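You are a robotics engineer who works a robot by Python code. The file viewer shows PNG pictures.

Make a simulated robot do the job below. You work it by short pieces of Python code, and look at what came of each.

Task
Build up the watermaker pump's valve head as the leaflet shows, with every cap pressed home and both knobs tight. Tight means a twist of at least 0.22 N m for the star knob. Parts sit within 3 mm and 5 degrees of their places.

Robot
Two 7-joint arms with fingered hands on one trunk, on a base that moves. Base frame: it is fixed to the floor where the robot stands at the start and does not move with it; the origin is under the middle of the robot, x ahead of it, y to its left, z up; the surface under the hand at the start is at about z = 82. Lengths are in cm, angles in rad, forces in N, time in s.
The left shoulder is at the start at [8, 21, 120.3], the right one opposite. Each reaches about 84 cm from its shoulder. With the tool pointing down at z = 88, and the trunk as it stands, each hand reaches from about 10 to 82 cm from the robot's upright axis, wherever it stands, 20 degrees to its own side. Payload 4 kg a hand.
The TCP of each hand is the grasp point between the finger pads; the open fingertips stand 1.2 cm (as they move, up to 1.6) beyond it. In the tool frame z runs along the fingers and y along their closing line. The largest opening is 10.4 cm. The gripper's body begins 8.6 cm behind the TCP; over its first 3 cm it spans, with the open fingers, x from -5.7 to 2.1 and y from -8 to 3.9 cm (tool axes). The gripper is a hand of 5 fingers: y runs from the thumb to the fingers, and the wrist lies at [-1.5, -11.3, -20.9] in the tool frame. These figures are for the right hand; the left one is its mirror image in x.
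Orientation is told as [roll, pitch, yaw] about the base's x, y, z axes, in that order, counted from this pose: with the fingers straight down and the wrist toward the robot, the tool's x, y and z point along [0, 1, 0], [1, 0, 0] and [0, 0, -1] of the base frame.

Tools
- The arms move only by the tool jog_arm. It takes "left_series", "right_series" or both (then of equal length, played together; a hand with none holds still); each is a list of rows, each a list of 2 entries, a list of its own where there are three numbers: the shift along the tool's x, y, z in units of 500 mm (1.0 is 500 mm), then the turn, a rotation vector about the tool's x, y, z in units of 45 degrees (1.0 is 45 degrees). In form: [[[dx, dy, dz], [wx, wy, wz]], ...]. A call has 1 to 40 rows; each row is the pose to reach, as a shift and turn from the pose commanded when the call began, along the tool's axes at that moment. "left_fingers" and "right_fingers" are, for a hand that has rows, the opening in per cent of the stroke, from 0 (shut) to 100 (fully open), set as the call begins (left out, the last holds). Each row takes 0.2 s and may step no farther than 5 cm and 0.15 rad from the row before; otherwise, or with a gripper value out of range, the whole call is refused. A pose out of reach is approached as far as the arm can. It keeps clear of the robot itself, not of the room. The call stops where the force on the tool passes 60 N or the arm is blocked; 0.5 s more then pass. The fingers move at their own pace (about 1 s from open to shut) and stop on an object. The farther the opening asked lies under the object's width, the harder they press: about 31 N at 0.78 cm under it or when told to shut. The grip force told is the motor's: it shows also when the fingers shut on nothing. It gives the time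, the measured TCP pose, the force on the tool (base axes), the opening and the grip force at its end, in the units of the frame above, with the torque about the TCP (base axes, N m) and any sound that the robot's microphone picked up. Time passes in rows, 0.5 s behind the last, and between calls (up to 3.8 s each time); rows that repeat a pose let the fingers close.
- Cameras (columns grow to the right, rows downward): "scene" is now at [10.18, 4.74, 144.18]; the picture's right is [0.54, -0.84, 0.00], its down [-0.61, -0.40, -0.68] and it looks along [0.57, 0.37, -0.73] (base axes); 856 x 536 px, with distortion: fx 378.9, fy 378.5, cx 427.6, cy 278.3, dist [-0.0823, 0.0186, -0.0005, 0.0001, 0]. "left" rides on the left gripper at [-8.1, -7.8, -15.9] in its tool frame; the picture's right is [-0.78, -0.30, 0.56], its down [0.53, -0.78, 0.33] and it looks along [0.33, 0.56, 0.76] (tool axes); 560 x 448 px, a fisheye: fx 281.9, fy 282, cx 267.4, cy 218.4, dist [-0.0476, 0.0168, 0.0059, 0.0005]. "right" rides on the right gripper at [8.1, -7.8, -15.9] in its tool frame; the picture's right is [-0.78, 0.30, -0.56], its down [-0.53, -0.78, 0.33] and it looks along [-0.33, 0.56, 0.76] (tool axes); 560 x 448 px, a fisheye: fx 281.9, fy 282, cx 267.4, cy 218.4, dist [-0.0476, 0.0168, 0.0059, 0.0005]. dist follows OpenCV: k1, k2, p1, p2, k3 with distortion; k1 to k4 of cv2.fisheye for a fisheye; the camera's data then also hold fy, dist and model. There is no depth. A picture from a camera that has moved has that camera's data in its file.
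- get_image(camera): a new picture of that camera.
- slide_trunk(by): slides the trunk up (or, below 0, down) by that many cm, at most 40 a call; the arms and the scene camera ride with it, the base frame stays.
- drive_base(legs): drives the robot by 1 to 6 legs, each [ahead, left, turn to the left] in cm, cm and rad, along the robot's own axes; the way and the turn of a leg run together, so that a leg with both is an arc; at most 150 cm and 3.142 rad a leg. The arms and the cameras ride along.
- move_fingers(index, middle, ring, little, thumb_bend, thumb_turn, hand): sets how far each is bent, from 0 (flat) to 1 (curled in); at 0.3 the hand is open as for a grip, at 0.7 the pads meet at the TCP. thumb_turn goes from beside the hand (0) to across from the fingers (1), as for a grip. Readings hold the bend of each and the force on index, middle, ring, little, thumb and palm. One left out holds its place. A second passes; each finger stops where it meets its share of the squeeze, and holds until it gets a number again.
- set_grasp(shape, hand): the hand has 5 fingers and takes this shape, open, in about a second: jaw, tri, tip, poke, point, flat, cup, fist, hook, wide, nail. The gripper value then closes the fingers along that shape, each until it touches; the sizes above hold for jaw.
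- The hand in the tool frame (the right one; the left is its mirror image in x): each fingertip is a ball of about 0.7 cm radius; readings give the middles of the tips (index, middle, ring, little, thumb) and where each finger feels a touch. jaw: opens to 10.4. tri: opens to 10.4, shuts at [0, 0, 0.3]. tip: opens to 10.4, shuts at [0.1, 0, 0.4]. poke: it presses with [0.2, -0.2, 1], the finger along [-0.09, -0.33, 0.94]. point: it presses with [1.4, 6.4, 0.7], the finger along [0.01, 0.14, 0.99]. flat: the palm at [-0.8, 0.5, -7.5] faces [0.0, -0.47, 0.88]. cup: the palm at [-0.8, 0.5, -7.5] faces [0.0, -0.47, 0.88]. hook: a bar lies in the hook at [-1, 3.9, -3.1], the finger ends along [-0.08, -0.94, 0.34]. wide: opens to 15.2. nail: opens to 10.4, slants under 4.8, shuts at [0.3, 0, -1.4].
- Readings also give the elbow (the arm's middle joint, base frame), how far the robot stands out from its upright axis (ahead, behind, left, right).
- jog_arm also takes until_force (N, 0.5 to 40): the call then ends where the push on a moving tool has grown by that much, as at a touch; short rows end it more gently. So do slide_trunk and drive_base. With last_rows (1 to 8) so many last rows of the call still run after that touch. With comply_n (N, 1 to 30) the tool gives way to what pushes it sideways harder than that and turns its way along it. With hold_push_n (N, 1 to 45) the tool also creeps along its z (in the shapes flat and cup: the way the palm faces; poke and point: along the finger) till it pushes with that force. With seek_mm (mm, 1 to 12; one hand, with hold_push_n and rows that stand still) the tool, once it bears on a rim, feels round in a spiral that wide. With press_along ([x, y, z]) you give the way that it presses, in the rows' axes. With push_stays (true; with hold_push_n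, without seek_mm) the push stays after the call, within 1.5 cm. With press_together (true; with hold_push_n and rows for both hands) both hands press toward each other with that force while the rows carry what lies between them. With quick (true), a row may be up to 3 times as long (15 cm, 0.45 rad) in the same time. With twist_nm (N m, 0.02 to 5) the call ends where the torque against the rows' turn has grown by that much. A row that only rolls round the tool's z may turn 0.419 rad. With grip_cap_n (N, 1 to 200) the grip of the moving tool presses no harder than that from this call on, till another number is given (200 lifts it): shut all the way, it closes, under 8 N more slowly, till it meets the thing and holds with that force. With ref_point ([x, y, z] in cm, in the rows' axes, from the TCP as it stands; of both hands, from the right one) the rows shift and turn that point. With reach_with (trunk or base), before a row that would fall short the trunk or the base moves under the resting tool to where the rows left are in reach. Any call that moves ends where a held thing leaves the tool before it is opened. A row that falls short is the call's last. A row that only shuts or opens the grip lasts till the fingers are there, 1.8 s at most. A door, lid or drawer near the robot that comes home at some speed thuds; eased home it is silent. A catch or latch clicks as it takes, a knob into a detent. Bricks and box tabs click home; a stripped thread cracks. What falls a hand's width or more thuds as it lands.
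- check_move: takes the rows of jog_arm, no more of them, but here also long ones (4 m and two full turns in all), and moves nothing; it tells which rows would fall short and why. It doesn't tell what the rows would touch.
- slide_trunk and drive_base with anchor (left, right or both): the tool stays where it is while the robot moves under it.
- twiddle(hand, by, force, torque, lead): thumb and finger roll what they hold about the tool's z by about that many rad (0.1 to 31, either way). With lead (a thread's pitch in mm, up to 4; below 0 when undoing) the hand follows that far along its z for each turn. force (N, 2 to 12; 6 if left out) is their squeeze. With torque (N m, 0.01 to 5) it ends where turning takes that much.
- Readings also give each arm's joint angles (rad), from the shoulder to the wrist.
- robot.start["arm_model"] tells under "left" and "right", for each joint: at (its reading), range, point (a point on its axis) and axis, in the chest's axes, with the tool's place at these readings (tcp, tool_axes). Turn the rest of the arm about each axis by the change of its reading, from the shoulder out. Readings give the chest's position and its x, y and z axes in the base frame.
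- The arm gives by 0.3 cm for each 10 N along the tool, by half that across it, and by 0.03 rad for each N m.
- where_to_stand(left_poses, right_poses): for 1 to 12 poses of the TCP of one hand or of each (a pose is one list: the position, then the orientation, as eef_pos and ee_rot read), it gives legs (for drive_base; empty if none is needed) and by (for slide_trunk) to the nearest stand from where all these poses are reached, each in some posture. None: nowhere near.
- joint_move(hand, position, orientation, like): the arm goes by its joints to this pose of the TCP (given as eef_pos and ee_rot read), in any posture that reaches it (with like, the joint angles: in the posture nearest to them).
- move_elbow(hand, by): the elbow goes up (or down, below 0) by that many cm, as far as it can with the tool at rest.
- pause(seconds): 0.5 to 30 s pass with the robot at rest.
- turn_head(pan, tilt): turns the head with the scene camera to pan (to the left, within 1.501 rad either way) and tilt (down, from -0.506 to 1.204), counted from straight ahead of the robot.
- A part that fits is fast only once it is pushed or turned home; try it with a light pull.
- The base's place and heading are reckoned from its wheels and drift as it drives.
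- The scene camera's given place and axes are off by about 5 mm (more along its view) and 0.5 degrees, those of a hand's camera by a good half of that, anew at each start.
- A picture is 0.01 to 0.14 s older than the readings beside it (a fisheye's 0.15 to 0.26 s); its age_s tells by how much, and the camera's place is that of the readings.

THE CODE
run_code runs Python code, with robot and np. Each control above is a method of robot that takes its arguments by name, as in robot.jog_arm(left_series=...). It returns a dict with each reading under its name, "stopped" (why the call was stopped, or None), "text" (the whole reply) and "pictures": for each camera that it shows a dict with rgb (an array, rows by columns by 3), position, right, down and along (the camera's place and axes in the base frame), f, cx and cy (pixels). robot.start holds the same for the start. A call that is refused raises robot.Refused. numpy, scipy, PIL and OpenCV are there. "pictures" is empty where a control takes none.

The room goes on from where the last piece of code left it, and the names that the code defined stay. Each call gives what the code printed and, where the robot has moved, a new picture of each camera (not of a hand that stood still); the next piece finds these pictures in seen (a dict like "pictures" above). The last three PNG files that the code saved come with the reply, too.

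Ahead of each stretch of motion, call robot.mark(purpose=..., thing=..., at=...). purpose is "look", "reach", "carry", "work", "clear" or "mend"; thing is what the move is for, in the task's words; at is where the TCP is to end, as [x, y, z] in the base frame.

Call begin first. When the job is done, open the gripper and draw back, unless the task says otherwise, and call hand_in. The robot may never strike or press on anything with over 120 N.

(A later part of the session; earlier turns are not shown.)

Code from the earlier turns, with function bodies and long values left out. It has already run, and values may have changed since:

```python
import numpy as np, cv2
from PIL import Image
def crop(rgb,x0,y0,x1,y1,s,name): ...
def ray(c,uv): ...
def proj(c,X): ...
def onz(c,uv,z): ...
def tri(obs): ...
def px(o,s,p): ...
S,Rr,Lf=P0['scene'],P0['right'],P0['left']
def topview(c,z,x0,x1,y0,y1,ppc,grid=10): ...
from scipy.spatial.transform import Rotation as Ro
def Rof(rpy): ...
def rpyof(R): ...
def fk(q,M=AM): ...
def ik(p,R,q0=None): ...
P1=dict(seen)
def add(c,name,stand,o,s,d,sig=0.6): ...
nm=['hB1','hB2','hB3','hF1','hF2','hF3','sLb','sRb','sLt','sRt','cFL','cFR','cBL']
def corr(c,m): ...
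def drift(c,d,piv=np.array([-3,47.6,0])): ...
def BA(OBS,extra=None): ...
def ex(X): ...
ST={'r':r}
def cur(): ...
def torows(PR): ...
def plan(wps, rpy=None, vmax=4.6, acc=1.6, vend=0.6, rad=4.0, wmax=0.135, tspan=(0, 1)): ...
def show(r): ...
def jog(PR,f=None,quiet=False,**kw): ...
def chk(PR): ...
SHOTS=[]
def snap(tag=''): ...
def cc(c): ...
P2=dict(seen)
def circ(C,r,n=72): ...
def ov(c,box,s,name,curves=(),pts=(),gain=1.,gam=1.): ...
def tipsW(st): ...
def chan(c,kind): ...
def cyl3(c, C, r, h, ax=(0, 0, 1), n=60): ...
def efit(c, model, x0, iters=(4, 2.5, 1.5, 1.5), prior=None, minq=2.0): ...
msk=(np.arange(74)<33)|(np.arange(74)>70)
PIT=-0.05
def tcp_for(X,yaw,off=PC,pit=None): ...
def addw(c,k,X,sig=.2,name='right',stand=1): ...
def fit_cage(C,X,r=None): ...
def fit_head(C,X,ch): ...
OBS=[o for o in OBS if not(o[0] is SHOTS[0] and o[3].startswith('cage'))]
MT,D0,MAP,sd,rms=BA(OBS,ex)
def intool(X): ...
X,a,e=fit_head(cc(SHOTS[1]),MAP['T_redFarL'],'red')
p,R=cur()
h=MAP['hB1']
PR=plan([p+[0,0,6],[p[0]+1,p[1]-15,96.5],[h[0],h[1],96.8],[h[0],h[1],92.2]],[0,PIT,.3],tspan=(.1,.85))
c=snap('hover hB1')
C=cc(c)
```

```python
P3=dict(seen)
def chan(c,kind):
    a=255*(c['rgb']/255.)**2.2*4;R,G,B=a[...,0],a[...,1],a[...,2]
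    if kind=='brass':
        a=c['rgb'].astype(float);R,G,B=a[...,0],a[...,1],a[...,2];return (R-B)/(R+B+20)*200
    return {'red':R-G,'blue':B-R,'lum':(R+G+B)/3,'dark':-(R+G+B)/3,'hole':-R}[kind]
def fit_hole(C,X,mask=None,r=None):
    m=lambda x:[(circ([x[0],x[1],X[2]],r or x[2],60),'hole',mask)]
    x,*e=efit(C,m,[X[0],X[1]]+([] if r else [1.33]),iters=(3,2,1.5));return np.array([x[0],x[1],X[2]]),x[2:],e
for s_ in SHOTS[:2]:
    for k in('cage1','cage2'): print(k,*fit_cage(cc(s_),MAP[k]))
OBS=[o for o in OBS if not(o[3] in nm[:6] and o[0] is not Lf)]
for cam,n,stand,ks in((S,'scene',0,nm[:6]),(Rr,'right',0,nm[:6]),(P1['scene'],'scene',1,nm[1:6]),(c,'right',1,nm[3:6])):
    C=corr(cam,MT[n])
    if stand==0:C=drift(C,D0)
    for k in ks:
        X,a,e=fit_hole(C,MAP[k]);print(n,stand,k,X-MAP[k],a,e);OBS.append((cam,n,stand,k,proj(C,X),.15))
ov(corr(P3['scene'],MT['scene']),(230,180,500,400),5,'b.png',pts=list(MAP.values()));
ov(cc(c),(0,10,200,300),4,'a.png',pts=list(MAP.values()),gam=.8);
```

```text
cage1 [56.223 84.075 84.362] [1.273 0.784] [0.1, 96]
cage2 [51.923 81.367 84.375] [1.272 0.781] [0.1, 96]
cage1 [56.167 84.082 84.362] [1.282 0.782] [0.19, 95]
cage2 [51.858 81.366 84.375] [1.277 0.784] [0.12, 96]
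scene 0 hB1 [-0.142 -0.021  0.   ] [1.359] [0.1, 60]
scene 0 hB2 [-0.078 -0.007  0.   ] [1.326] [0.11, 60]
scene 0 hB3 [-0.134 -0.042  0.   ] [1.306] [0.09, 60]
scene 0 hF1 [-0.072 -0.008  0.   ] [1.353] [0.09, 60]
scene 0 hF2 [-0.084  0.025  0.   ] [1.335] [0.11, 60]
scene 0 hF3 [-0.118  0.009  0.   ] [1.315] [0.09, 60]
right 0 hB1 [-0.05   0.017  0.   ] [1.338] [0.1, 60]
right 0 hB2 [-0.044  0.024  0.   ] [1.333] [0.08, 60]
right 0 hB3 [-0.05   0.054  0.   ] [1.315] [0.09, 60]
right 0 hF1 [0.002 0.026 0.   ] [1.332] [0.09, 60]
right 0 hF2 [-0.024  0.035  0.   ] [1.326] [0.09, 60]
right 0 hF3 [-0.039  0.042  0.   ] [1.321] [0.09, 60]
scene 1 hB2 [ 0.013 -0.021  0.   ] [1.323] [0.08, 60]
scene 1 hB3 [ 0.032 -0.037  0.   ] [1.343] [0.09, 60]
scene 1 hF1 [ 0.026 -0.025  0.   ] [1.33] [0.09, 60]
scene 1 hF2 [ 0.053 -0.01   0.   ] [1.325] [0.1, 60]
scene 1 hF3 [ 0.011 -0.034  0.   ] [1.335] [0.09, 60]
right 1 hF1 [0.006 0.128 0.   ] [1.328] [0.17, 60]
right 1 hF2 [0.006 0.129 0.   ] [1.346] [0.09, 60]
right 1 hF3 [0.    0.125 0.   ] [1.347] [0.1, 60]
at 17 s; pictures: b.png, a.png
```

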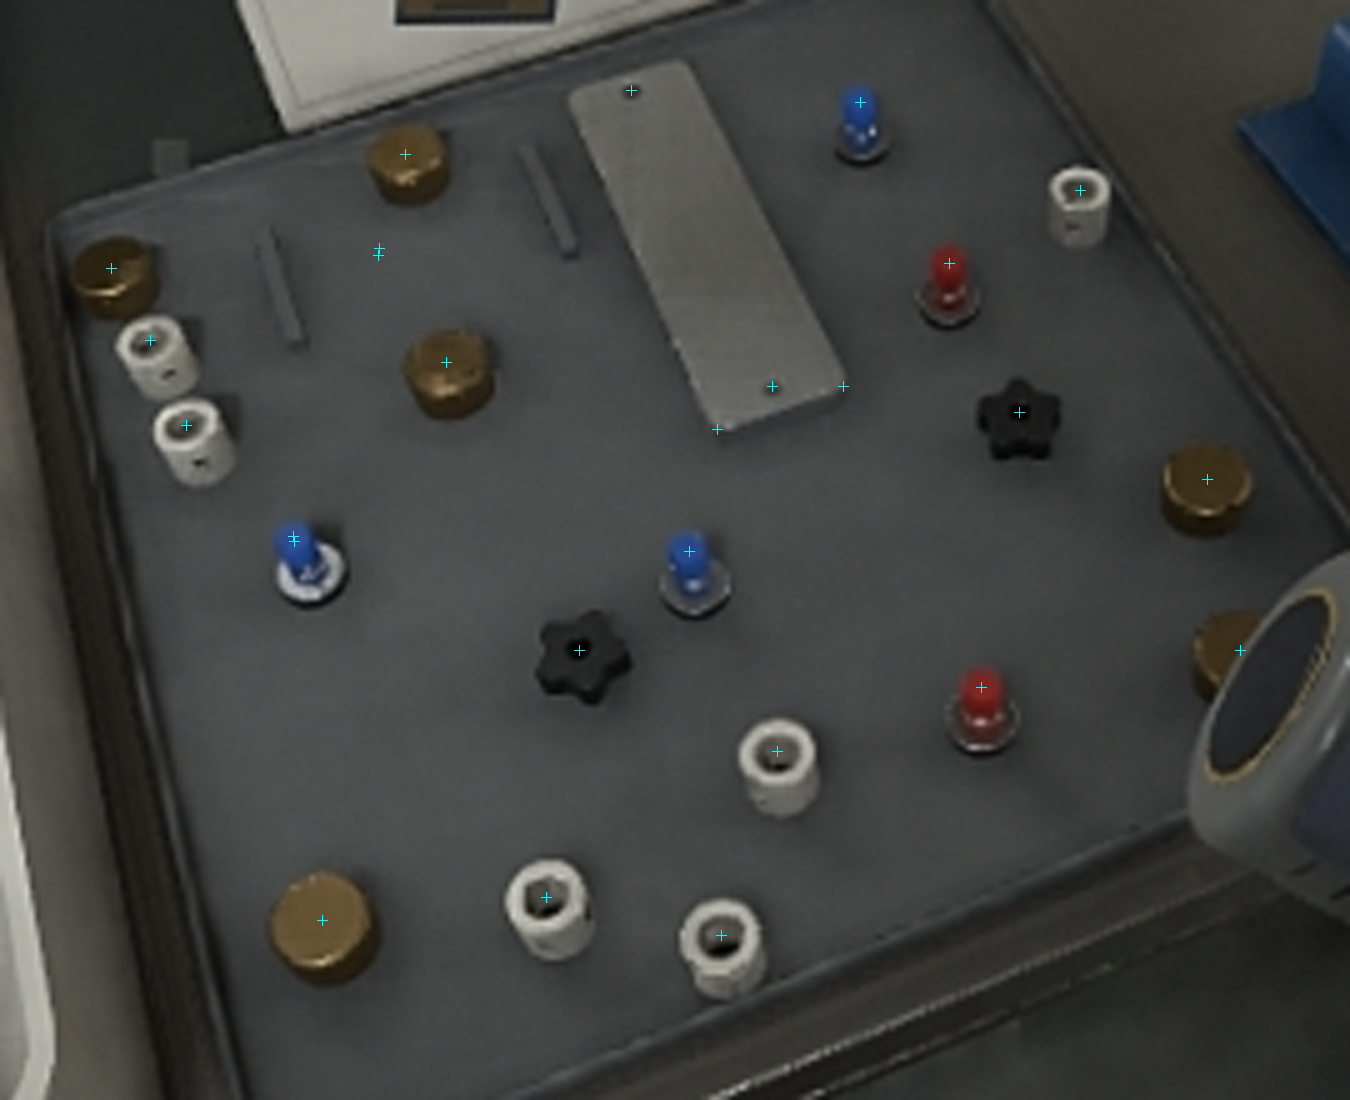

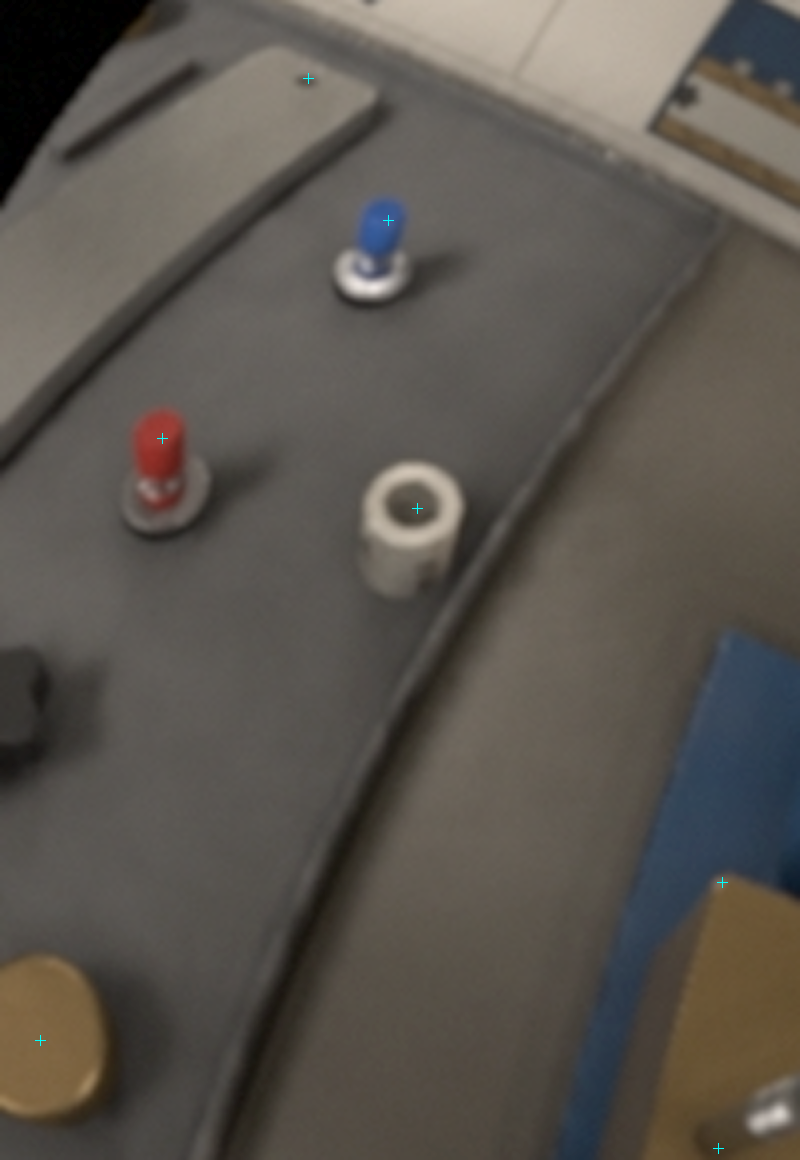

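```python
OBS=[o for o in OBS if not(any(o[0] is s_ for s_ in SHOTS[:2]) and (o[3].startswith('cage') or o[3].startswith('T_')))]
for s_ in SHOTS[:2]:
    C=cc(s_)
    for k in('cage1','cage2'):
        X,a,e=fit_cage(C,MAP[k]);addw(s_,k,X,.15)
    for k,ch in(('T_redFarL','red'),('T_blueL','blue')):
        X,a,e=fit_head(C,MAP[k],ch);print(k,X,a,e);addw(s_,k,X,.25)
for cam,ks in((P3['scene'],['cage1','cage2','cageA','cageN','cageMid','cageR']),(P2['scene'],['cage1','cage2','cageA','cageR']),(P1['scene'],['cageR'])):
    OBS=[o for o in OBS if not(o[0] is cam and o[3] in ks)]
    for k in ks:
        X,a,e=fit_cage(corr(cam,MT['scene']),MAP[k]);print(k,X-MAP[k],a,e);addw(cam,k,X,.25,'scene')
X,a,e=fit_cage(cc(c),MAP['cageR']);print(X-MAP['cageR'],a,e);addw(c,'cageR',X,.15)
for k,ch in(('redFar','red'),('blueFar','blue'),('blueMid','blue'),('redNear','red')):
    X0=MAP[k].copy();X0[2]=85.25
    X,a,e=fit_head(corr(P3['scene'],MT['scene']),X0,ch);print(k,X,a,e);addw(P3['scene'],'T_'+k,X,.35,'scene')
    if 'Far' in k:
        X,a,e=fit_head(cc(c),X0,ch);print(k,X,a,e);addw(c,'T_'+k,X,.25)
add(P3['scene'],'scene',1,(230,180),5,dict(capFL=(111,265),capFar=(406,151),capMid=(447,361),capL=(321,918),capR1=(1208,479),knobL=(579,649),knobR=(1019,410),phole=(772,387),phole2=(631,90)),.4)
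add(c,'right',1,(0,10),4,dict(phole2=(304,79)),.5)
add(c,'right',1,(150,190),6,dict(sLt=(311,571),sLb=(172,627)),.7)
def ex(X):
    r=[]
    for grp,sg in [(nm[:6],.01),(nm[:6]+['cFL','cFR','cBL'],.05),([k for k in X if k.startswith('cap')],.03),([k for k in X if k.startswith('cage')],.015),([k for k in X if k[:3] in('red','blu')],.08),([k for k in X if k[:2]=='T_'],.02),(['phole','phole2'],.02),(['sLt','sRt'],.02)]:
        z=np.array([X[k][2] for k in grp]);r+=list((z-z.mean())/sg)
    r+=list((X['sLt']-X['sLb'])[:2]/.03)+list((X['sRt']-X['sRb'])[:2]/.03)
    r+=list((X['hB1']+X['hB3']-2*X['hB2'])/.01)+list((X['hF1']+X['hF3']-2*X['hF2'])/.01)+list((X['hB1']-X['hB3']-X['hF1']+X['hF3'])/.01)
    r+=[(X['hB1']-X['hB3'])@(X['hB2']-X['hF2'])/11/.01]
    r+=list((X['sLb']+X['sRb']-X['hB2']-X['hF2'])/.03)+[(X['sLb']-X['sRb'])@(X['hB2']-X['hF2'])/5.3/.02]
    return np.array(r)
MT,D0,MAP,sd,rms=BA(OBS,ex);print(MT,D0,rms,sd[1])
for k,v in MAP.items():print(k,v,end='; ')
ims=[ov(cc(s_),(215,240,285,305),8,None,gam=.7) for s_ in SHOTS[1:4]]+[ov(cc(SHOTS[1]),(38,348,108,413),8,None,gam=.7)]
Image.fromarray(np.vstack([np.hstack(ims[:2]),np.hstack(ims[2:])])).save('a.png')
```

```text
T_redFarL [60.64  75.206 85.216] [0.617] [0.1, 36]
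T_blueL [46.301 75.527 85.261] [0.716] [0.1, 29]
T_redFarL [60.583 75.204 85.216] [0.634] [0.1, 36]
T_blueL [46.204 75.493 85.261] [0.712] [0.09, 36]
cage1 [-0.087  0.017  0.   ] [1.277 0.815] [0.08, 96]
cage2 [-0.043  0.063  0.   ] [1.231 0.805] [0.1, 96]
cageA [0.013 0.032 0.   ] [1.275 0.782] [0.1, 96]
cageN [-0.06   0.047  0.   ] [1.253 0.802] [0.1, 96]
cageMid [-0.076  0.015  0.   ] [1.259 0.816] [0.09, 96]
cageR [0.056 0.038 0.   ] [1.251 0.797] [0.1, 96]
cage1 [-0.075  0.05   0.   ] [1.269 0.813] [0.1, 96]
cage2 [-0.042  0.054  0.   ] [1.261 0.796] [0.09, 96]
cageA [0.008 0.045 0.   ] [1.265 0.787] [0.11, 96]
cageR [0.073 0.014 0.   ] [1.229 0.775] [0.09, 96]
cageR [0.051 0.011 0.   ] [1.242 0.752] [0.07, 96]
[-0.015  0.18   0.   ] [1.252 0.803] [0.09, 96]
redFar [60.388 51.699 85.25 ] [0.567] [0.11, 36]
redFar [60.328 51.699 85.25 ] [0.621] [0.12, 36]
blueFar [69.778 55.878 85.25 ] [0.534] [0.1, 36]
blueFar [69.702 55.97  85.25 ] [0.643] [0.08, 36]
blueMid [46.038 60.759 85.25 ] [0.567] [0.1, 36]
redNear [40.32  49.894 85.25 ] [0.658] [0.1, 36]
{'scene': array([ 0.268, -0.219,  0.614, -0.005, -0.   , -0.004]), 'right': array([ 0.018,  0.183,  0.058, -0.001,  0.002,  0.001]), 'left': array([ 0.289,  0.053, -0.176, -0.001,  0.001,  0.001])} [-0.014  0.153  0.012] 0.45483800098307786 [0.165 0.155 0.174 0.002 0.002 0.002]
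T_blueFar [69.632 55.933 85.277]; T_blueL [46.134 75.499 85.275]; T_blueMid [45.997 60.782 85.275]; T_redFar [60.259 51.69  85.273]; T_redFarL [60.469 75.192 85.275]; T_redNear [40.294 49.941 85.275]; blueFar [69.666 55.867 85.093]; blueL [46.042 75.498 85.108]; blueMid [45.942 60.726 85.113]; cBL [63.188 33.796 88.021]; cFL [54.238 28.932 88.006]; cFR [64.258 10.373 88.009]; cage1 [56.049 84.028 84.481]; cage2 [51.768 81.336 84.483]; cageA [32.554 64.13  84.483]; cageMid [38.067 56.901 84.483]; cageN [31.343 58.216 84.482]; cageR [65.126 46.257 84.486]; capFL [60.543 87.236 83.862]; capFar [67.491 75.879 83.857]; capL [31.804 71.679 83.854]; capMid [55.623 71.853 83.853]; capR1 [50.461 41.45  83.862]; capR2 [42.882 40.619 83.865]; hB1 [63.376 28.269 88.017]; hB2 [65.995 23.323 88.018]; hB3 [68.615 18.378 88.018]; hF1 [58.771 25.831 88.018]; hF2 [61.392 20.886 88.019]; hF3 [64.011 15.94  88.019]; knobL [42.326 64.462 83.971]; knobR [53.448 48.704 84.054]; pc1 [55.429 55.818 82.981]; pc2 [52.875 60.606 83.311]; phole [54.98  58.584 83.413]; phole2 [72.005 66.504 83.413]; redFar [60.24  51.657 85.106]; redFarL [60.286 75.302 85.096]; redNear [40.449 49.933 85.109]; sLb [59.316 30.372 88.002]; sLt [59.315 30.369 92.581]; sRb [68.069 13.823 88.033]; sRt [68.063 13.821 92.579]; trayc [41.89  32.732 82.634]; trayc2 [23.027 72.482 82.428];
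at 17 s; pictures: a.png
```

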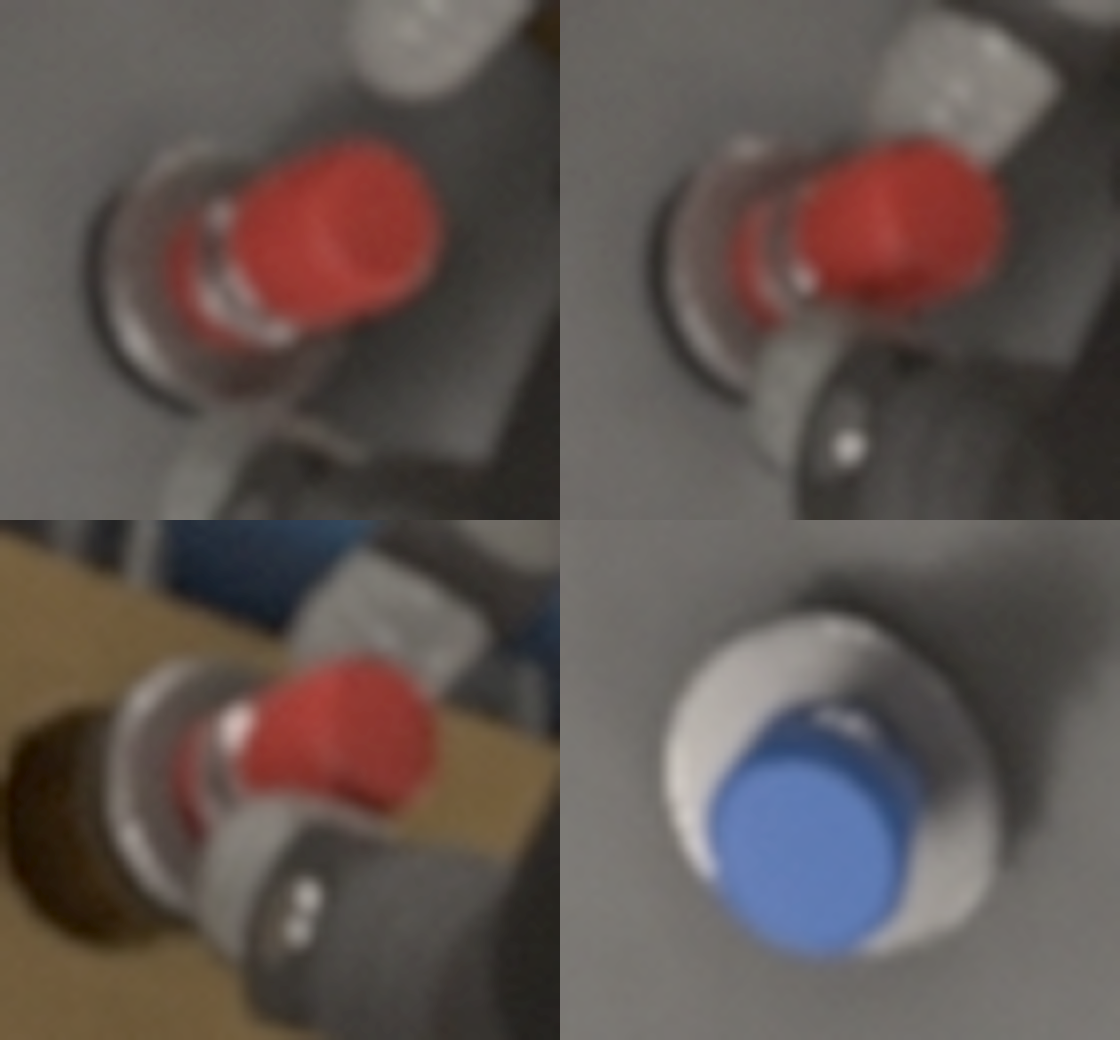

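```python
EXTRA={'T_redFarL':(np.array([60.635,75.28]),.06)}
ex0=ex
def ex(X):
    return np.r_[ex0(X),np.concatenate([(X[k][:len(v)]-v)/s for k,(v,s) in EXTRA.items()])]
MT,D0,MAP,sd,rms=BA(OBS,ex);print(MT,D0,rms,sd[1])
for k in nm[:10]+['T_redFarL','T_blueL','cage1','capMid']:print(k,MAP[k],end='; ')
print()
def arcmask(C,X,r,a0,a1,n=60):
    uv=proj(C,circ(X,r,n));d=uv-uv.mean(0);a=np.degrees(np.arctan2(-d[:,1],d[:,0]))%360
    return ((a-a0)%360)<=((a1-a0)%360)
ims=[]
C=cc(SHOTS[1]);X=MAP['T_blueL'].copy();X[2]=82.75
mk=arcmask(C,X,1.25,300,215)
m=lambda x:[(circ([x[0],x[1],X[2]],x[2],60),'lum',mk)]
x,*e=efit(C,m,[X[0],X[1],1.25]);print('blueL disc',x,e,X);ims.append(ov(C,(38,348,108,413),8,None,curves=[m(x)[0][0]],gam=.7));RD=x[2]
for s_ in (SHOTS[1],SHOTS[2]):
    C=cc(s_);X=MAP['T_redFarL'].copy();X[2]=82.6;mk=arcmask(C,X,1.25,100,235)
    m=lambda x:[(circ([x[0],x[1],X[2]],RD,60),'lum',mk)]
    x,*e=efit(C,m,[X[0],X[1]],iters=(2,1.5,1.5));print('red disc',x,e,X,x-X[:2]);ims.append(ov(C,(215,240,285,305),8,None,curves=[m(x)[0][0]],gam=.7))
C=cc(c);p,R=cur();X=p+R@[.1,0,0];X[2]=p[2]-(85.05-82.6);X[:2]+=0;mk=arcmask(C,X,1.25,130,235)
mk2=arcmask(C,X,1.25,70,115)
def chan(c,kind):
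    a=255*(c['rgb']/255.)**2.2*4;R,G,B=a[...,0],a[...,1],a[...,2]
    if kind in('brass','nbrass'):
        a=c['rgb'].astype(float);R,G,B=a[...,0],a[...,1],a[...,2];return (R-B)/(R+B+20)*(200 if kind=='brass' else -200)
    return {'red':R-G,'blue':B-R,'lum':(R+G+B)/3,'dark':-(R+G+B)/3,'hole':-R,'B':B}[kind]
m=lambda x:[(circ([x[0],x[1],X[2]],RD,60),'B',mk|mk2)]
x,*e=efit(C,m,[X[0],X[1]],iters=(2,1.5,1.5));print('held disc',x,e,X,intool([x[0],x[1],X[2]]))
H,a,e=fit_hole(C,MAP['hB1'],arcmask(C,MAP['hB1'],1.33,110,280),1.335);print('hole',H,e,MAP['hB1'])
ims.append(ov(C,(205,240,275,305),8,None,curves=[m(x)[0][0],circ(H,1.335)],gam=.7))
Image.fromarray(np.vstack([np.hstack(ims[:2]),np.hstack(ims[2:])])).save('a.png')
```

```text
{'scene': array([ 0.249, -0.285,  0.641, -0.005, -0.001, -0.005]), 'right': array([ 0.053,  0.077,  0.14 , -0.001,  0.002,  0.001]), 'left': array([ 0.231,  0.032, -0.118, -0.001,  0.001,  0.   ])} [0.001 0.124 0.012] 0.4577967543669833 [0.138 0.1   0.163 0.002 0.002 0.001]
hB1 [63.515 28.303 87.979]; hB2 [66.139 23.352 87.979]; hB3 [68.763 18.403 87.98 ]; hF1 [58.906 25.861 87.979]; hF2 [61.531 20.912 87.98 ]; hF3 [64.155 15.961 87.98 ]; sLb [59.45  30.408 87.963]; sRb [68.218 13.843 87.994]; sLt [59.45  30.405 92.548]; sRt [68.212 13.841 92.546]; T_redFarL [60.606 75.269 85.229]; T_blueL [46.238 75.569 85.231]; cage1 [56.167 84.119 84.444]; capMid [55.744 71.924 83.811]; 
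blueL disc [46.129 75.469  1.276] [0.12, 46] [46.238 75.569 82.75 ]
red disc [60.705 75.248] [0.13, 20] [60.606 75.269 82.6  ] [ 0.099 -0.021]
red disc [60.71  75.355] [0.09, 20] [60.606 75.269 82.6  ] [0.104 0.086]
held disc [63.598 28.121] [0.15, 21] [63.461 28.016 90.01 ] [0.173 0.061 2.454]
hole [63.501 28.289 87.979] [0.1, 28] [63.515 28.303 87.979]
at 17 s; pictures: a.png
```

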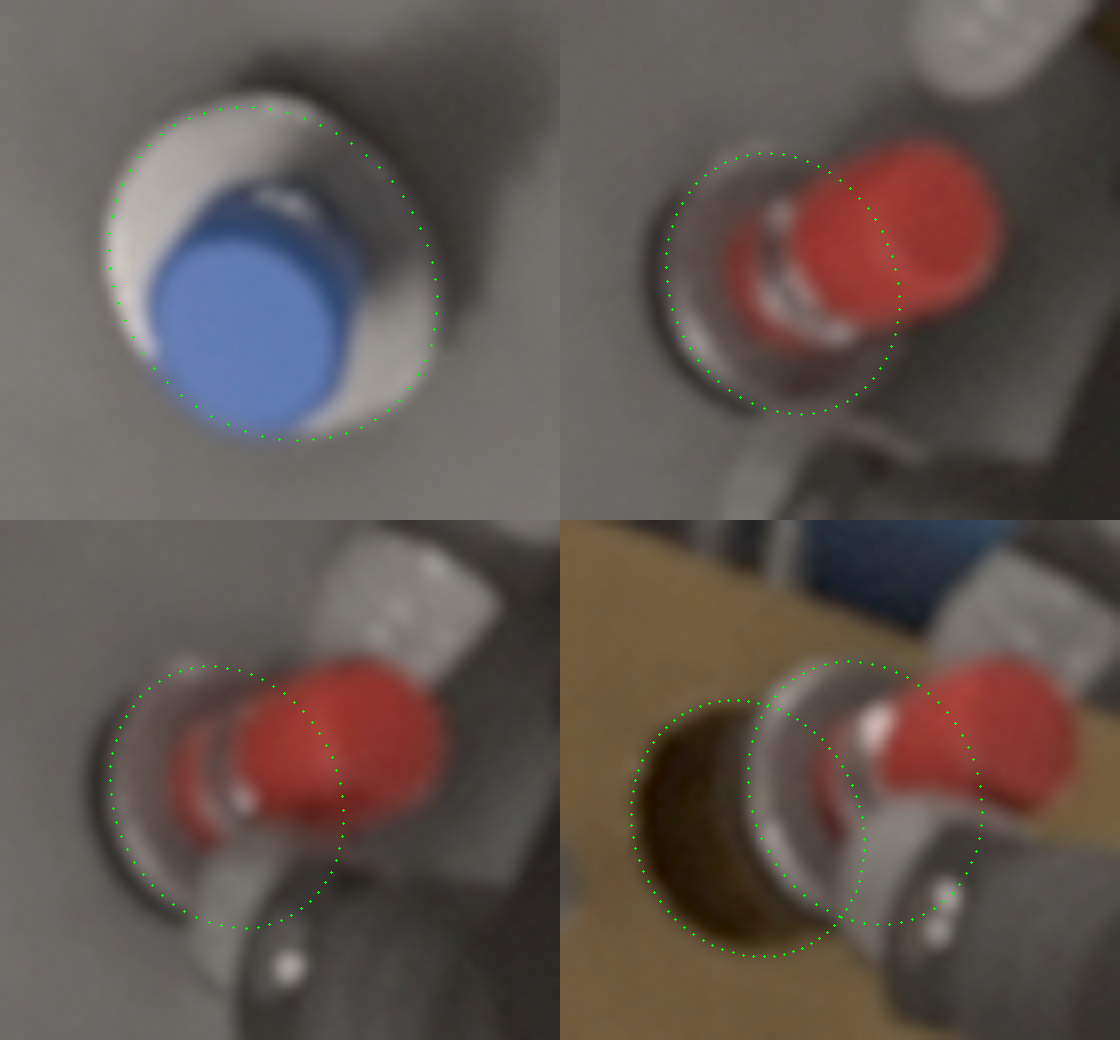

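```python
p,R=cur();tgt=np.array([p[0]+0.0,p[1]+.13,91.15]);print(tgt)
jog([(np.r_[tgt[:2],91.7],R),(tgt,R)])
c=snap('rim hB1');C=cc(c);p,R=cur()
def fit_disc(C,dz,x0=(.1,.05)):
    p,R=cur();X=p+R@[x0[0],x0[1],0];X[2]=p[2]-dz
    mk=arcmask(C,X,1.25,130,235)|arcmask(C,X,1.25,70,115)
    m=lambda x:[(circ([x[0],x[1],X[2]],1.27,60),'B',mk)]
    x,*e=efit(C,m,[X[0],X[1]],iters=(2.5,1.5,1.5));return np.array([x[0],x[1],X[2]]),e
Dk,e=fit_disc(C,2.3);print('disc',Dk,e,intool(Dk))
Hs=[]
for k in nm[3:6]:
    H,a,e=fit_hole(C,MAP[k]);print(k,H-MAP[k],a,e)
ov(C,(205,240,275,305),12,'a.png',curves=[circ(Dk,1.27),circ(MAP['hB1'],1.335)],gam=.6);
```

```text
[63.49 28.05 91.15]
t 17.3 stop None p [63.48, 28.08, 91.03] rot [-0.005, -0.042, 0.298] F [-0.7, -0.7, 0.3] T [-0.01, -0.02, -0.01] w 0.89 g 7.6
  tips [0.06, 1.14, 0.37] [0.11, -1.17, 0.28] ff [7.9, 0.0, 0.1, 0.1, 7.9, 0.0] q [0.309, 0.674, 0.688, 1.555, 0.051, -1.578, -0.759] elb [31.22, 38.32, 95.49] chest [-2.6, 47.93, 120.37]
  > right_touch: [[0.11, 0.71, 0.38], -, -, -, [0.19, -0.68, 0.26]]
  > right joints allow a turn about the tool's z of: [3.142, -2.269]
disc [63.622 28.369 88.73 ] [0.15, 24] [0.246 0.124 2.306]
hF1 [-0.062  0.119  0.   ] [1.322] [0.11, 60]
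hF2 [-0.1    0.163  0.   ] [1.326] [0.1, 60]
hF3 [-0.128  0.221  0.   ] [1.329] [0.08, 60]
at 17 s; pictures: scene, right, a.png
```

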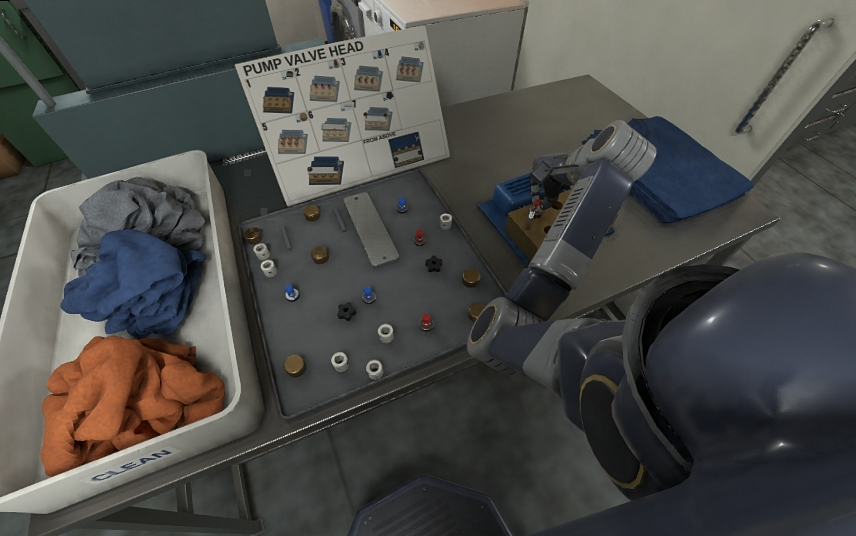

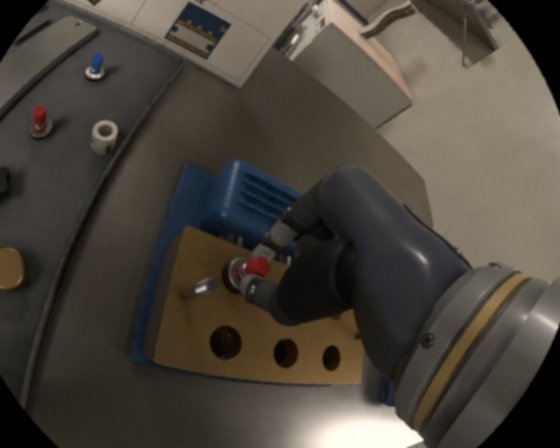

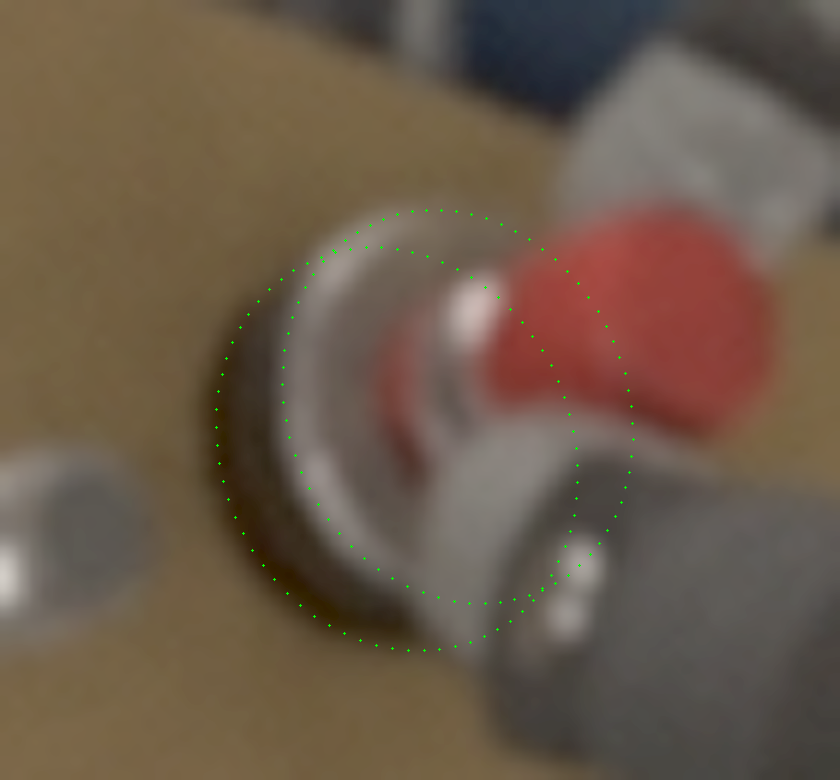

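```python
r2=robot.get_image(camera='right');print({k:v for k,v in r2.items() if k not in('pictures',)})
c2=r2['pictures']['right']
for s_ in SHOTS+[c2,seen['right']]:
    st=s_.get('st',ST['r']);p=np.array(st['right_eef_pos']);R=Rof(st['right_ee_rot'])
    print(s_.get('tag'),s_['position'],s_['age_s'],R.T@(s_['position']-p),R.T@s_['along'])
for cam in (c,c2,seen['right'],P3['right'],SHOTS[3]):
    print([ (fit_hole(cc(cam),MAP[k])[0]-MAP[k])[:2] for k in nm[3:6]],cam['position'])
```

```text
{'stopped': None, 'text': 'taken', 'taken': ''}
hover red1 [ 49.9   78.21 105.32] 0.203 [  7.954  -7.8   -15.864] [-0.335  0.555  0.761]
at red1 [ 49.06  77.39 100.65] 0.229 [  7.964  -7.786 -15.857] [-0.335  0.554  0.762]
grip red1 [ 49.    77.45 100.53] 0.212 [  8.11   -7.81  -15.909] [-0.336  0.556  0.76 ]
hover hB1 [ 52.99  33.25 107.94] 0.212 [  8.09   -7.839 -15.855] [-0.335  0.558  0.759]
rim hB1 [ 53.07  33.47 106.64] 0.228 [  8.129  -7.706 -15.988] [-0.335  0.555  0.761]
None [ 53.07  33.47 106.64] 0.228 [  8.129  -7.706 -15.988] [-0.335  0.555  0.761]
None [ 53.07  33.47 106.64] 0.228 [  8.129  -7.706 -15.988] [-0.335  0.555  0.761]
[array([-0.062,  0.119]), array([-0.1  ,  0.163]), array([-0.128,  0.221])] [ 53.07  33.47 106.64]
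[array([-0.063,  0.121]), array([-0.1  ,  0.167]), array([-0.128,  0.224])] [ 53.07  33.47 106.64]
[array([-0.065,  0.12 ]), array([-0.1  ,  0.165]), array([-0.13 ,  0.222])] [ 53.07  33.47 106.64]
[array([-0.004,  0.018]), array([0.002, 0.017]), array([0.007, 0.011])] [ 52.99  33.25 107.94]
[array([-0.005,  0.019]), array([0.003, 0.013]), array([0.008, 0.014])] [ 52.99  33.25 107.94]
at 17 s; pictures: none, as the robot has not moved
```

```python
r=robot.pause(seconds=0.5);ST['r']=r;show(r)
c=snap('rim hB1 rest');C=cc(c);p,R=cur()
print(c['position'],c['age_s'],R.T@(c['position']-p))
print([ (fit_hole(C,MAP[k])[0]-MAP[k])[:2] for k in nm[3:6]])
Dk,e=fit_disc(C,2.3);print('disc',Dk,e,intool(Dk))
ov(C,(205,240,275,305),12,'a.png',curves=[circ(Dk,1.27),circ(MAP['hB1'],1.335)],gam=.6);
```

```text
t 17.8 stop None p [63.48, 28.06, 91.05] rot [-0.004, -0.043, 0.295] F [0.4, -0.1, -1.3] T [0.04, -0.04, -0.01] w 0.89 g 8.0
  tips [0.06, 1.14, 0.37] [0.11, -1.17, 0.28] ff [7.9, 0.1, 0.1, 0.0, 7.9, 0.0] q [0.309, 0.674, 0.688, 1.555, 0.051, -1.578, -0.759] elb [31.22, 38.32, 95.49] chest [-2.6, 47.94, 120.37]
  > left_mean force: [-0.1, 0.1, -0.27]
  > right_mean force: [0.35, 0.2, -0.45]
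  > right_touch: [[0.06, 0.73, 0.41], -, -, -, [0.12, -0.72, 0.34]]
[ 53.07  33.46 106.65] 0.205 [  8.129  -7.712 -15.979]
[array([0.022, 0.05 ]), array([0.019, 0.031]), array([0.019, 0.009])]
disc [63.626 28.346 88.75 ] [0.14, 23] [0.24  0.123 2.306]
at 18 s; pictures: scene, a.png
```

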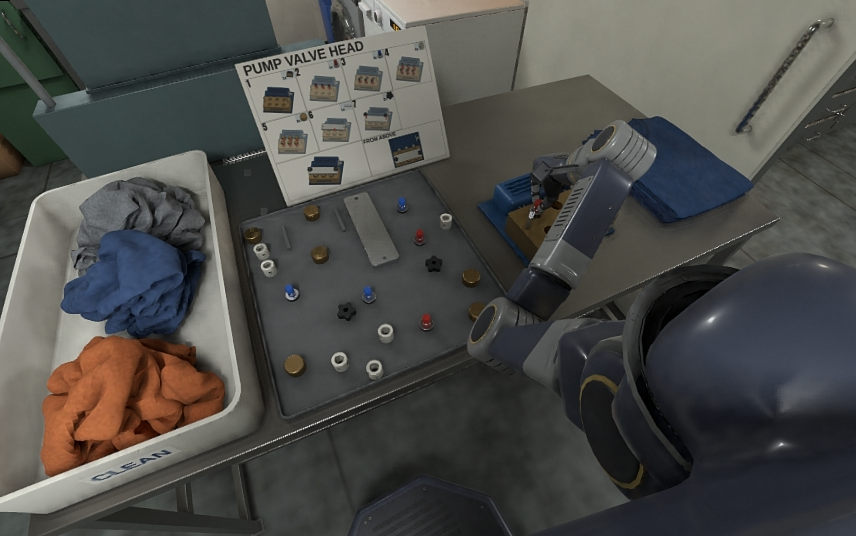

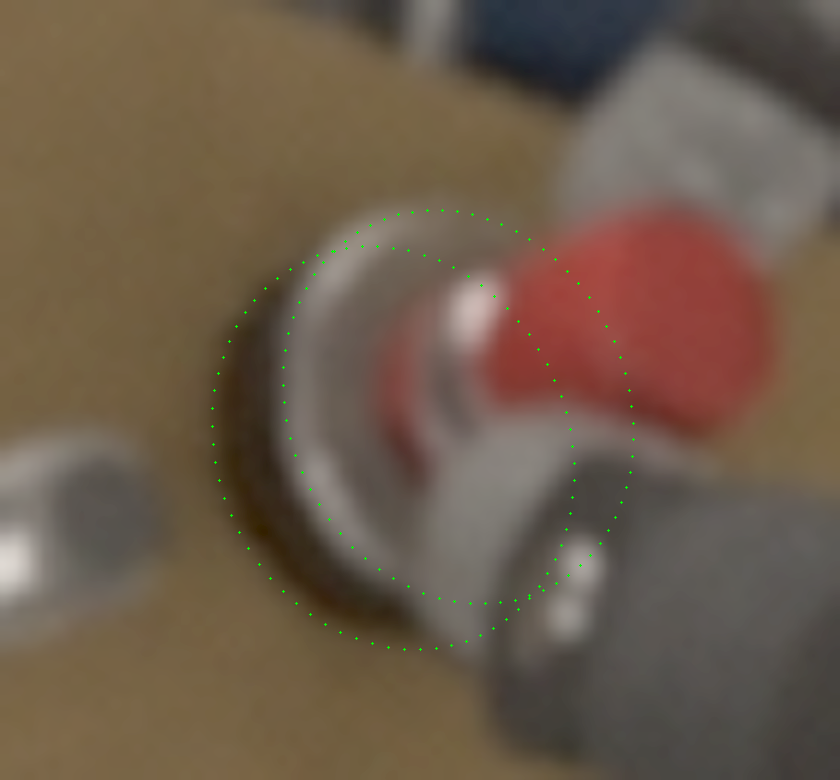

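```python
p,R=cur()
jog([(p+[0,0,-d],R) for d in (.3,.6,.9,1.2,1.5,1.75,1.95,2.1,2.1)],until_force=3)
c=snap('in hB1');C=cc(c)
ov(C,(195,230,285,315),10,'a.png',curves=[circ(MAP['hB1'],1.335)],gam=.6);
```

```text
t 19.9 stop stopped in row 8 (right hand): the force on the tool changed by as much as was asked; the commanded pose now lies on the row's line, as far along as the tool got p [63.45, 28.19, 89.45] rot [-0.005, -0.042, 0.295] F [-0.2, 0.0, 1.4] T [0.03, 0.0, 0.0] w 0.96 g 8.4
  tips [0.06, 1.14, 0.37] [0.11, -1.17, 0.28] ff [7.9, 0.1, 0.0, 0.0, 9.1, 0.0] q [0.302, 0.641, 0.695, 1.536, 0.068, -1.531, -0.764] elb [30.49, 38.27, 95.41] chest [-2.63, 47.94, 120.37]
  > right_touch: [[0.1, 0.69, 0.44], -, -, -, [0.17, -0.78, 0.37]]
  > right joints allow a turn about the tool's z of: [3.316, -2.269]
  > stopped in row 8 (right hand): the force on the tool changed by as much as was asked; the commanded pose now lies on the row's line, as far along as the tool got
at 20 s; pictures: scene, right, a.png
```

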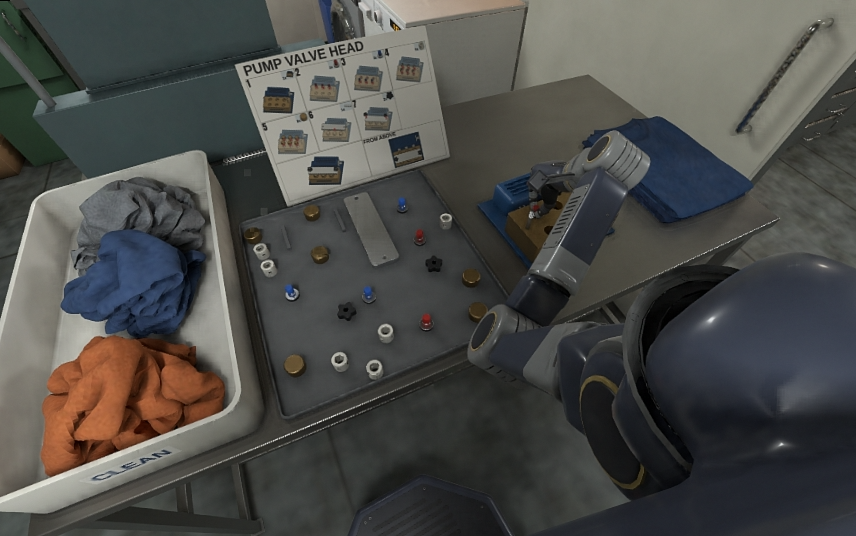

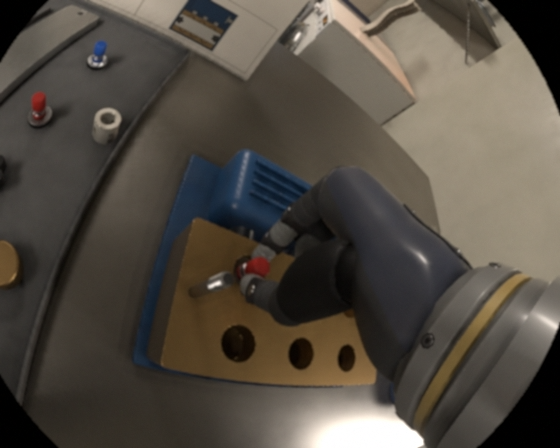

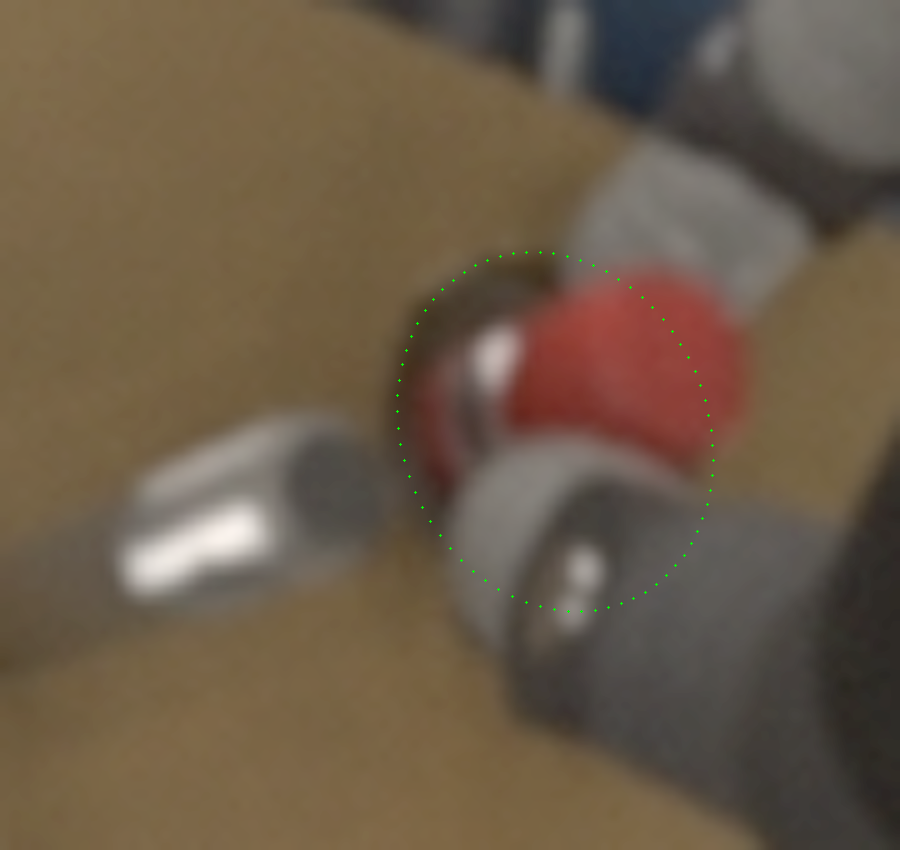

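```python
robot.mark(purpose='clear',thing='red poppet',at=[63.5,28.2,89.6])
p,R=cur()
jog([(p+[0,0,.1],R)]*3,f=26)
c=snap('rel hB1');C=cc(c)
X,a,e=fit_head(C,[63.52,28.33,89.3],'red');print(X,a,e)
ov(C,(195,230,285,315),10,'a.png',curves=[circ(MAP['hB1'],1.335)]+[circ([63.52,28.33,z],.68) for z in (88.6,89.6)],gam=.6);
```

```text
t 21.0 stop None p [63.49, 28.13, 89.59] rot [-0.005, -0.042, 0.295] F [0.3, 0.9, 0.6] T [0.0, -0.02, -0.01] w 2.3 g 0.0
  tips [-0.03, 2.0, 0.39] [-0.01, -2.02, 0.28] ff [0.0, 0.0, 0.1, 0.0, 0.1, 0.0] q [0.3, 0.641, 0.695, 1.541, 0.068, -1.534, -0.763] elb [30.82, 38.13, 95.36] chest [-2.61, 47.94, 120.37]
  > left_mean force: [-0.16, -0.2, -0.06]
  > right_mean force: [0.18, 0.16, -0.12]
  > right joints allow a turn about the tool's z of: [3.316, -2.269]
[63.439 28.399 89.3  ] [0.662] [0.1, 36]
at 21 s; pictures: scene, right, a.png
```

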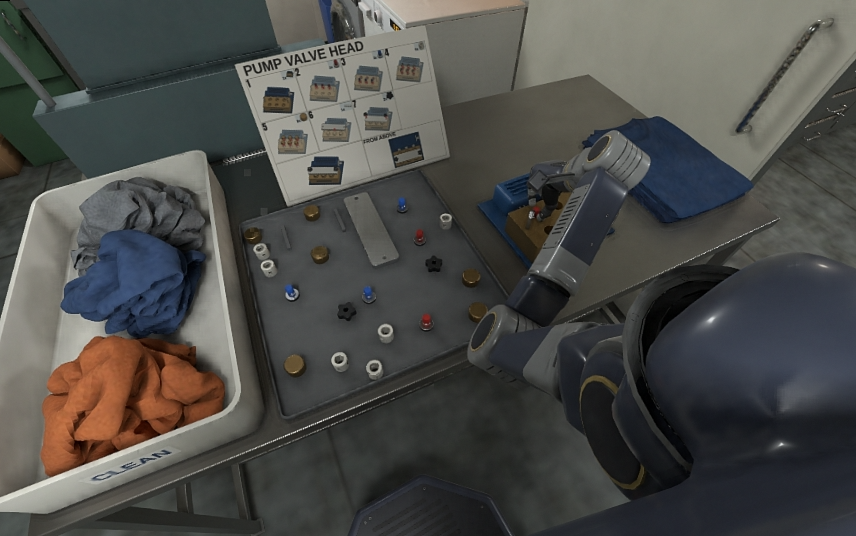

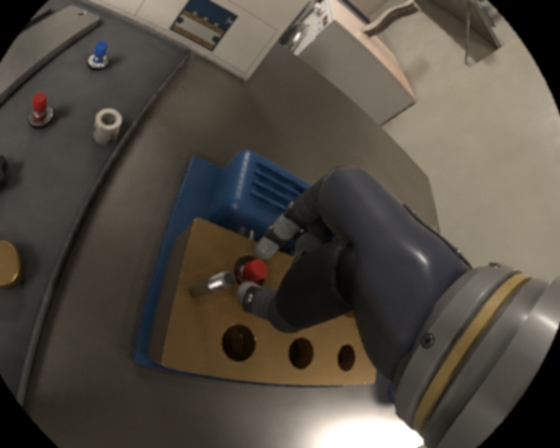

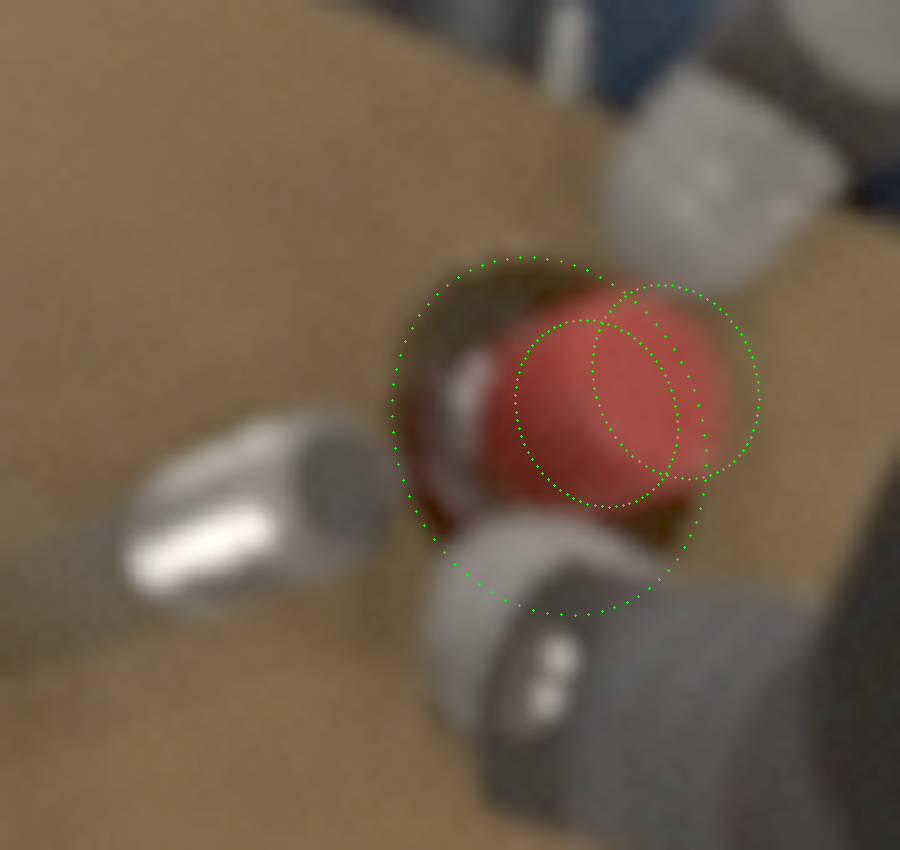

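```python
# commanded-pose tracking, and tool pose taken from the hand camera's data
p,R=cur();ST['pc']=p.copy();ST['Rc']=Rof([-.002,-.046,.296])
_R=[];_t=[]
for s_ in SHOTS:
    st=s_['st'];Rt=Rof(st['right_ee_rot']);_R.append(Rt.T@np.stack([s_['right'],s_['down'],s_['along']],1));_t.append(Rt.T@(s_['position']-st['right_eef_pos']))
u_,_,v_=np.linalg.svd(np.mean(_R,0));RM=u_@v_;TM=np.mean(_t,0);print(TM)
def toolof(c):
    u_,_,v_=np.linalg.svd(np.stack([c['right'],c['down'],c['along']],1));R=u_@v_@RM.T;return c['position']-R@TM,R
def cur(): return ST['pc'].copy(),ST['Rc'].copy()
def meas():
    s=ST['r'];return np.array(s['right_eef_pos'],float),Rof(s['right_ee_rot'])
def jog(PR,f=None,quiet=False,learn=0.,**kw):
    if f is not None: kw['right_fingers']=float(f)
    r=robot.jog_arm(right_series=torows(PR),**kw);ST['r']=r;pm,Rm=meas()
    if r['stopped'] or 'hold_push_n' in kw:
        ST['pc']=pm
        if np.linalg.norm(PR[-1][1]-ST['Rc'])>1e-6: ST['Rc']=PR[-1][1] if not r['stopped'] else Rm
    else:
        ST['pc'],ST['Rc']=np.array(PR[-1][0],float),PR[-1][1]
        dp=pm-ST['pc'];dr=Ro.from_matrix(Rm@ST['Rc'].T).as_rotvec()
        if not quiet: print('err',dp,dr)
        if learn: ST['pc']+=.5*dp;ST['Rc']=Ro.from_rotvec(learn*dr).as_matrix()@ST['Rc']
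    if not quiet: show(r)
    return r
def settle(PR,d=.12):
    (a,_),(b,R)=PR[-2],PR[-1];L=np.linalg.norm(b-a)
    return PR[:-1]+[(b+(a-b)/max(L,1e-6)*min(d,L*.3),R),(b,R)]
def shift(dl,n=1): p,R=cur();return [(p+np.array(dl,float)*(i+1)/n,R) for i in range(n)]
ZT=85.23
def ppose(X,rpy,below=.42,off=(.09,.03,.33)): return np.array([X[0],X[1],X[2]-below])-Rof(rpy)@off
rp=[0,PIT,.3];g=ppose(MAP['T_redFar'],rp)+[0,0,.15];p,R=cur();print(g)
robot.mark(purpose='reach',thing='red poppet',at=list(g))
PR=settle(plan([[p[0],p[1],96.5],[g[0]+.3,g[1]-6,96],[g[0],g[1],91],g],rp,rad=2.5))
print(len(PR));jog(PR,f=30,learn=.15)
c=snap('at red2');C=cc(c);pt,Rt=toolof(c)
X,a,e=fit_head(C,MAP['T_redFar'],'red');print(X,a,e,MAP['T_redFar'],'tool',Rt.T@(X-pt),pt)
ov(C,(200,215,310,325),8,'a.png',curves=[circ(X,.66)],gam=.7);
```

```text
[  8.077  -7.756 -15.875]
[60.368 51.659 85.288]
13
err [ 0.082  0.131 -0.018] [-0.003  0.004  0.001]
t 23.9 stop None p [60.45, 51.79, 85.27] rot [-0.002, -0.045, 0.301] F [0.0, 0.4, 0.1] T [0.02, 0.03, -0.02] w 2.89 g 0.0
  tips [0.05, 2.31, 0.43] [0.03, -2.23, 0.24] ff [0.0, 0.0, 0.1, 0.1, 0.0, 0.0] q [-0.23, 0.45, 0.513, 1.566, -0.155, -1.265, -0.112] elb [22.3, 41.69, 92.65] chest [-2.74, 47.95, 120.33]
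  > right joints allow a turn about the tool's z of: [2.618, -2.443]
[60.314 51.868 85.229] [0.637] [0.19, 36] [60.386 51.759 85.229] tool [0.036 0.051 0.012] [60.276 51.818 85.24 ]
at 24 s; pictures: scene, right, a.png
```

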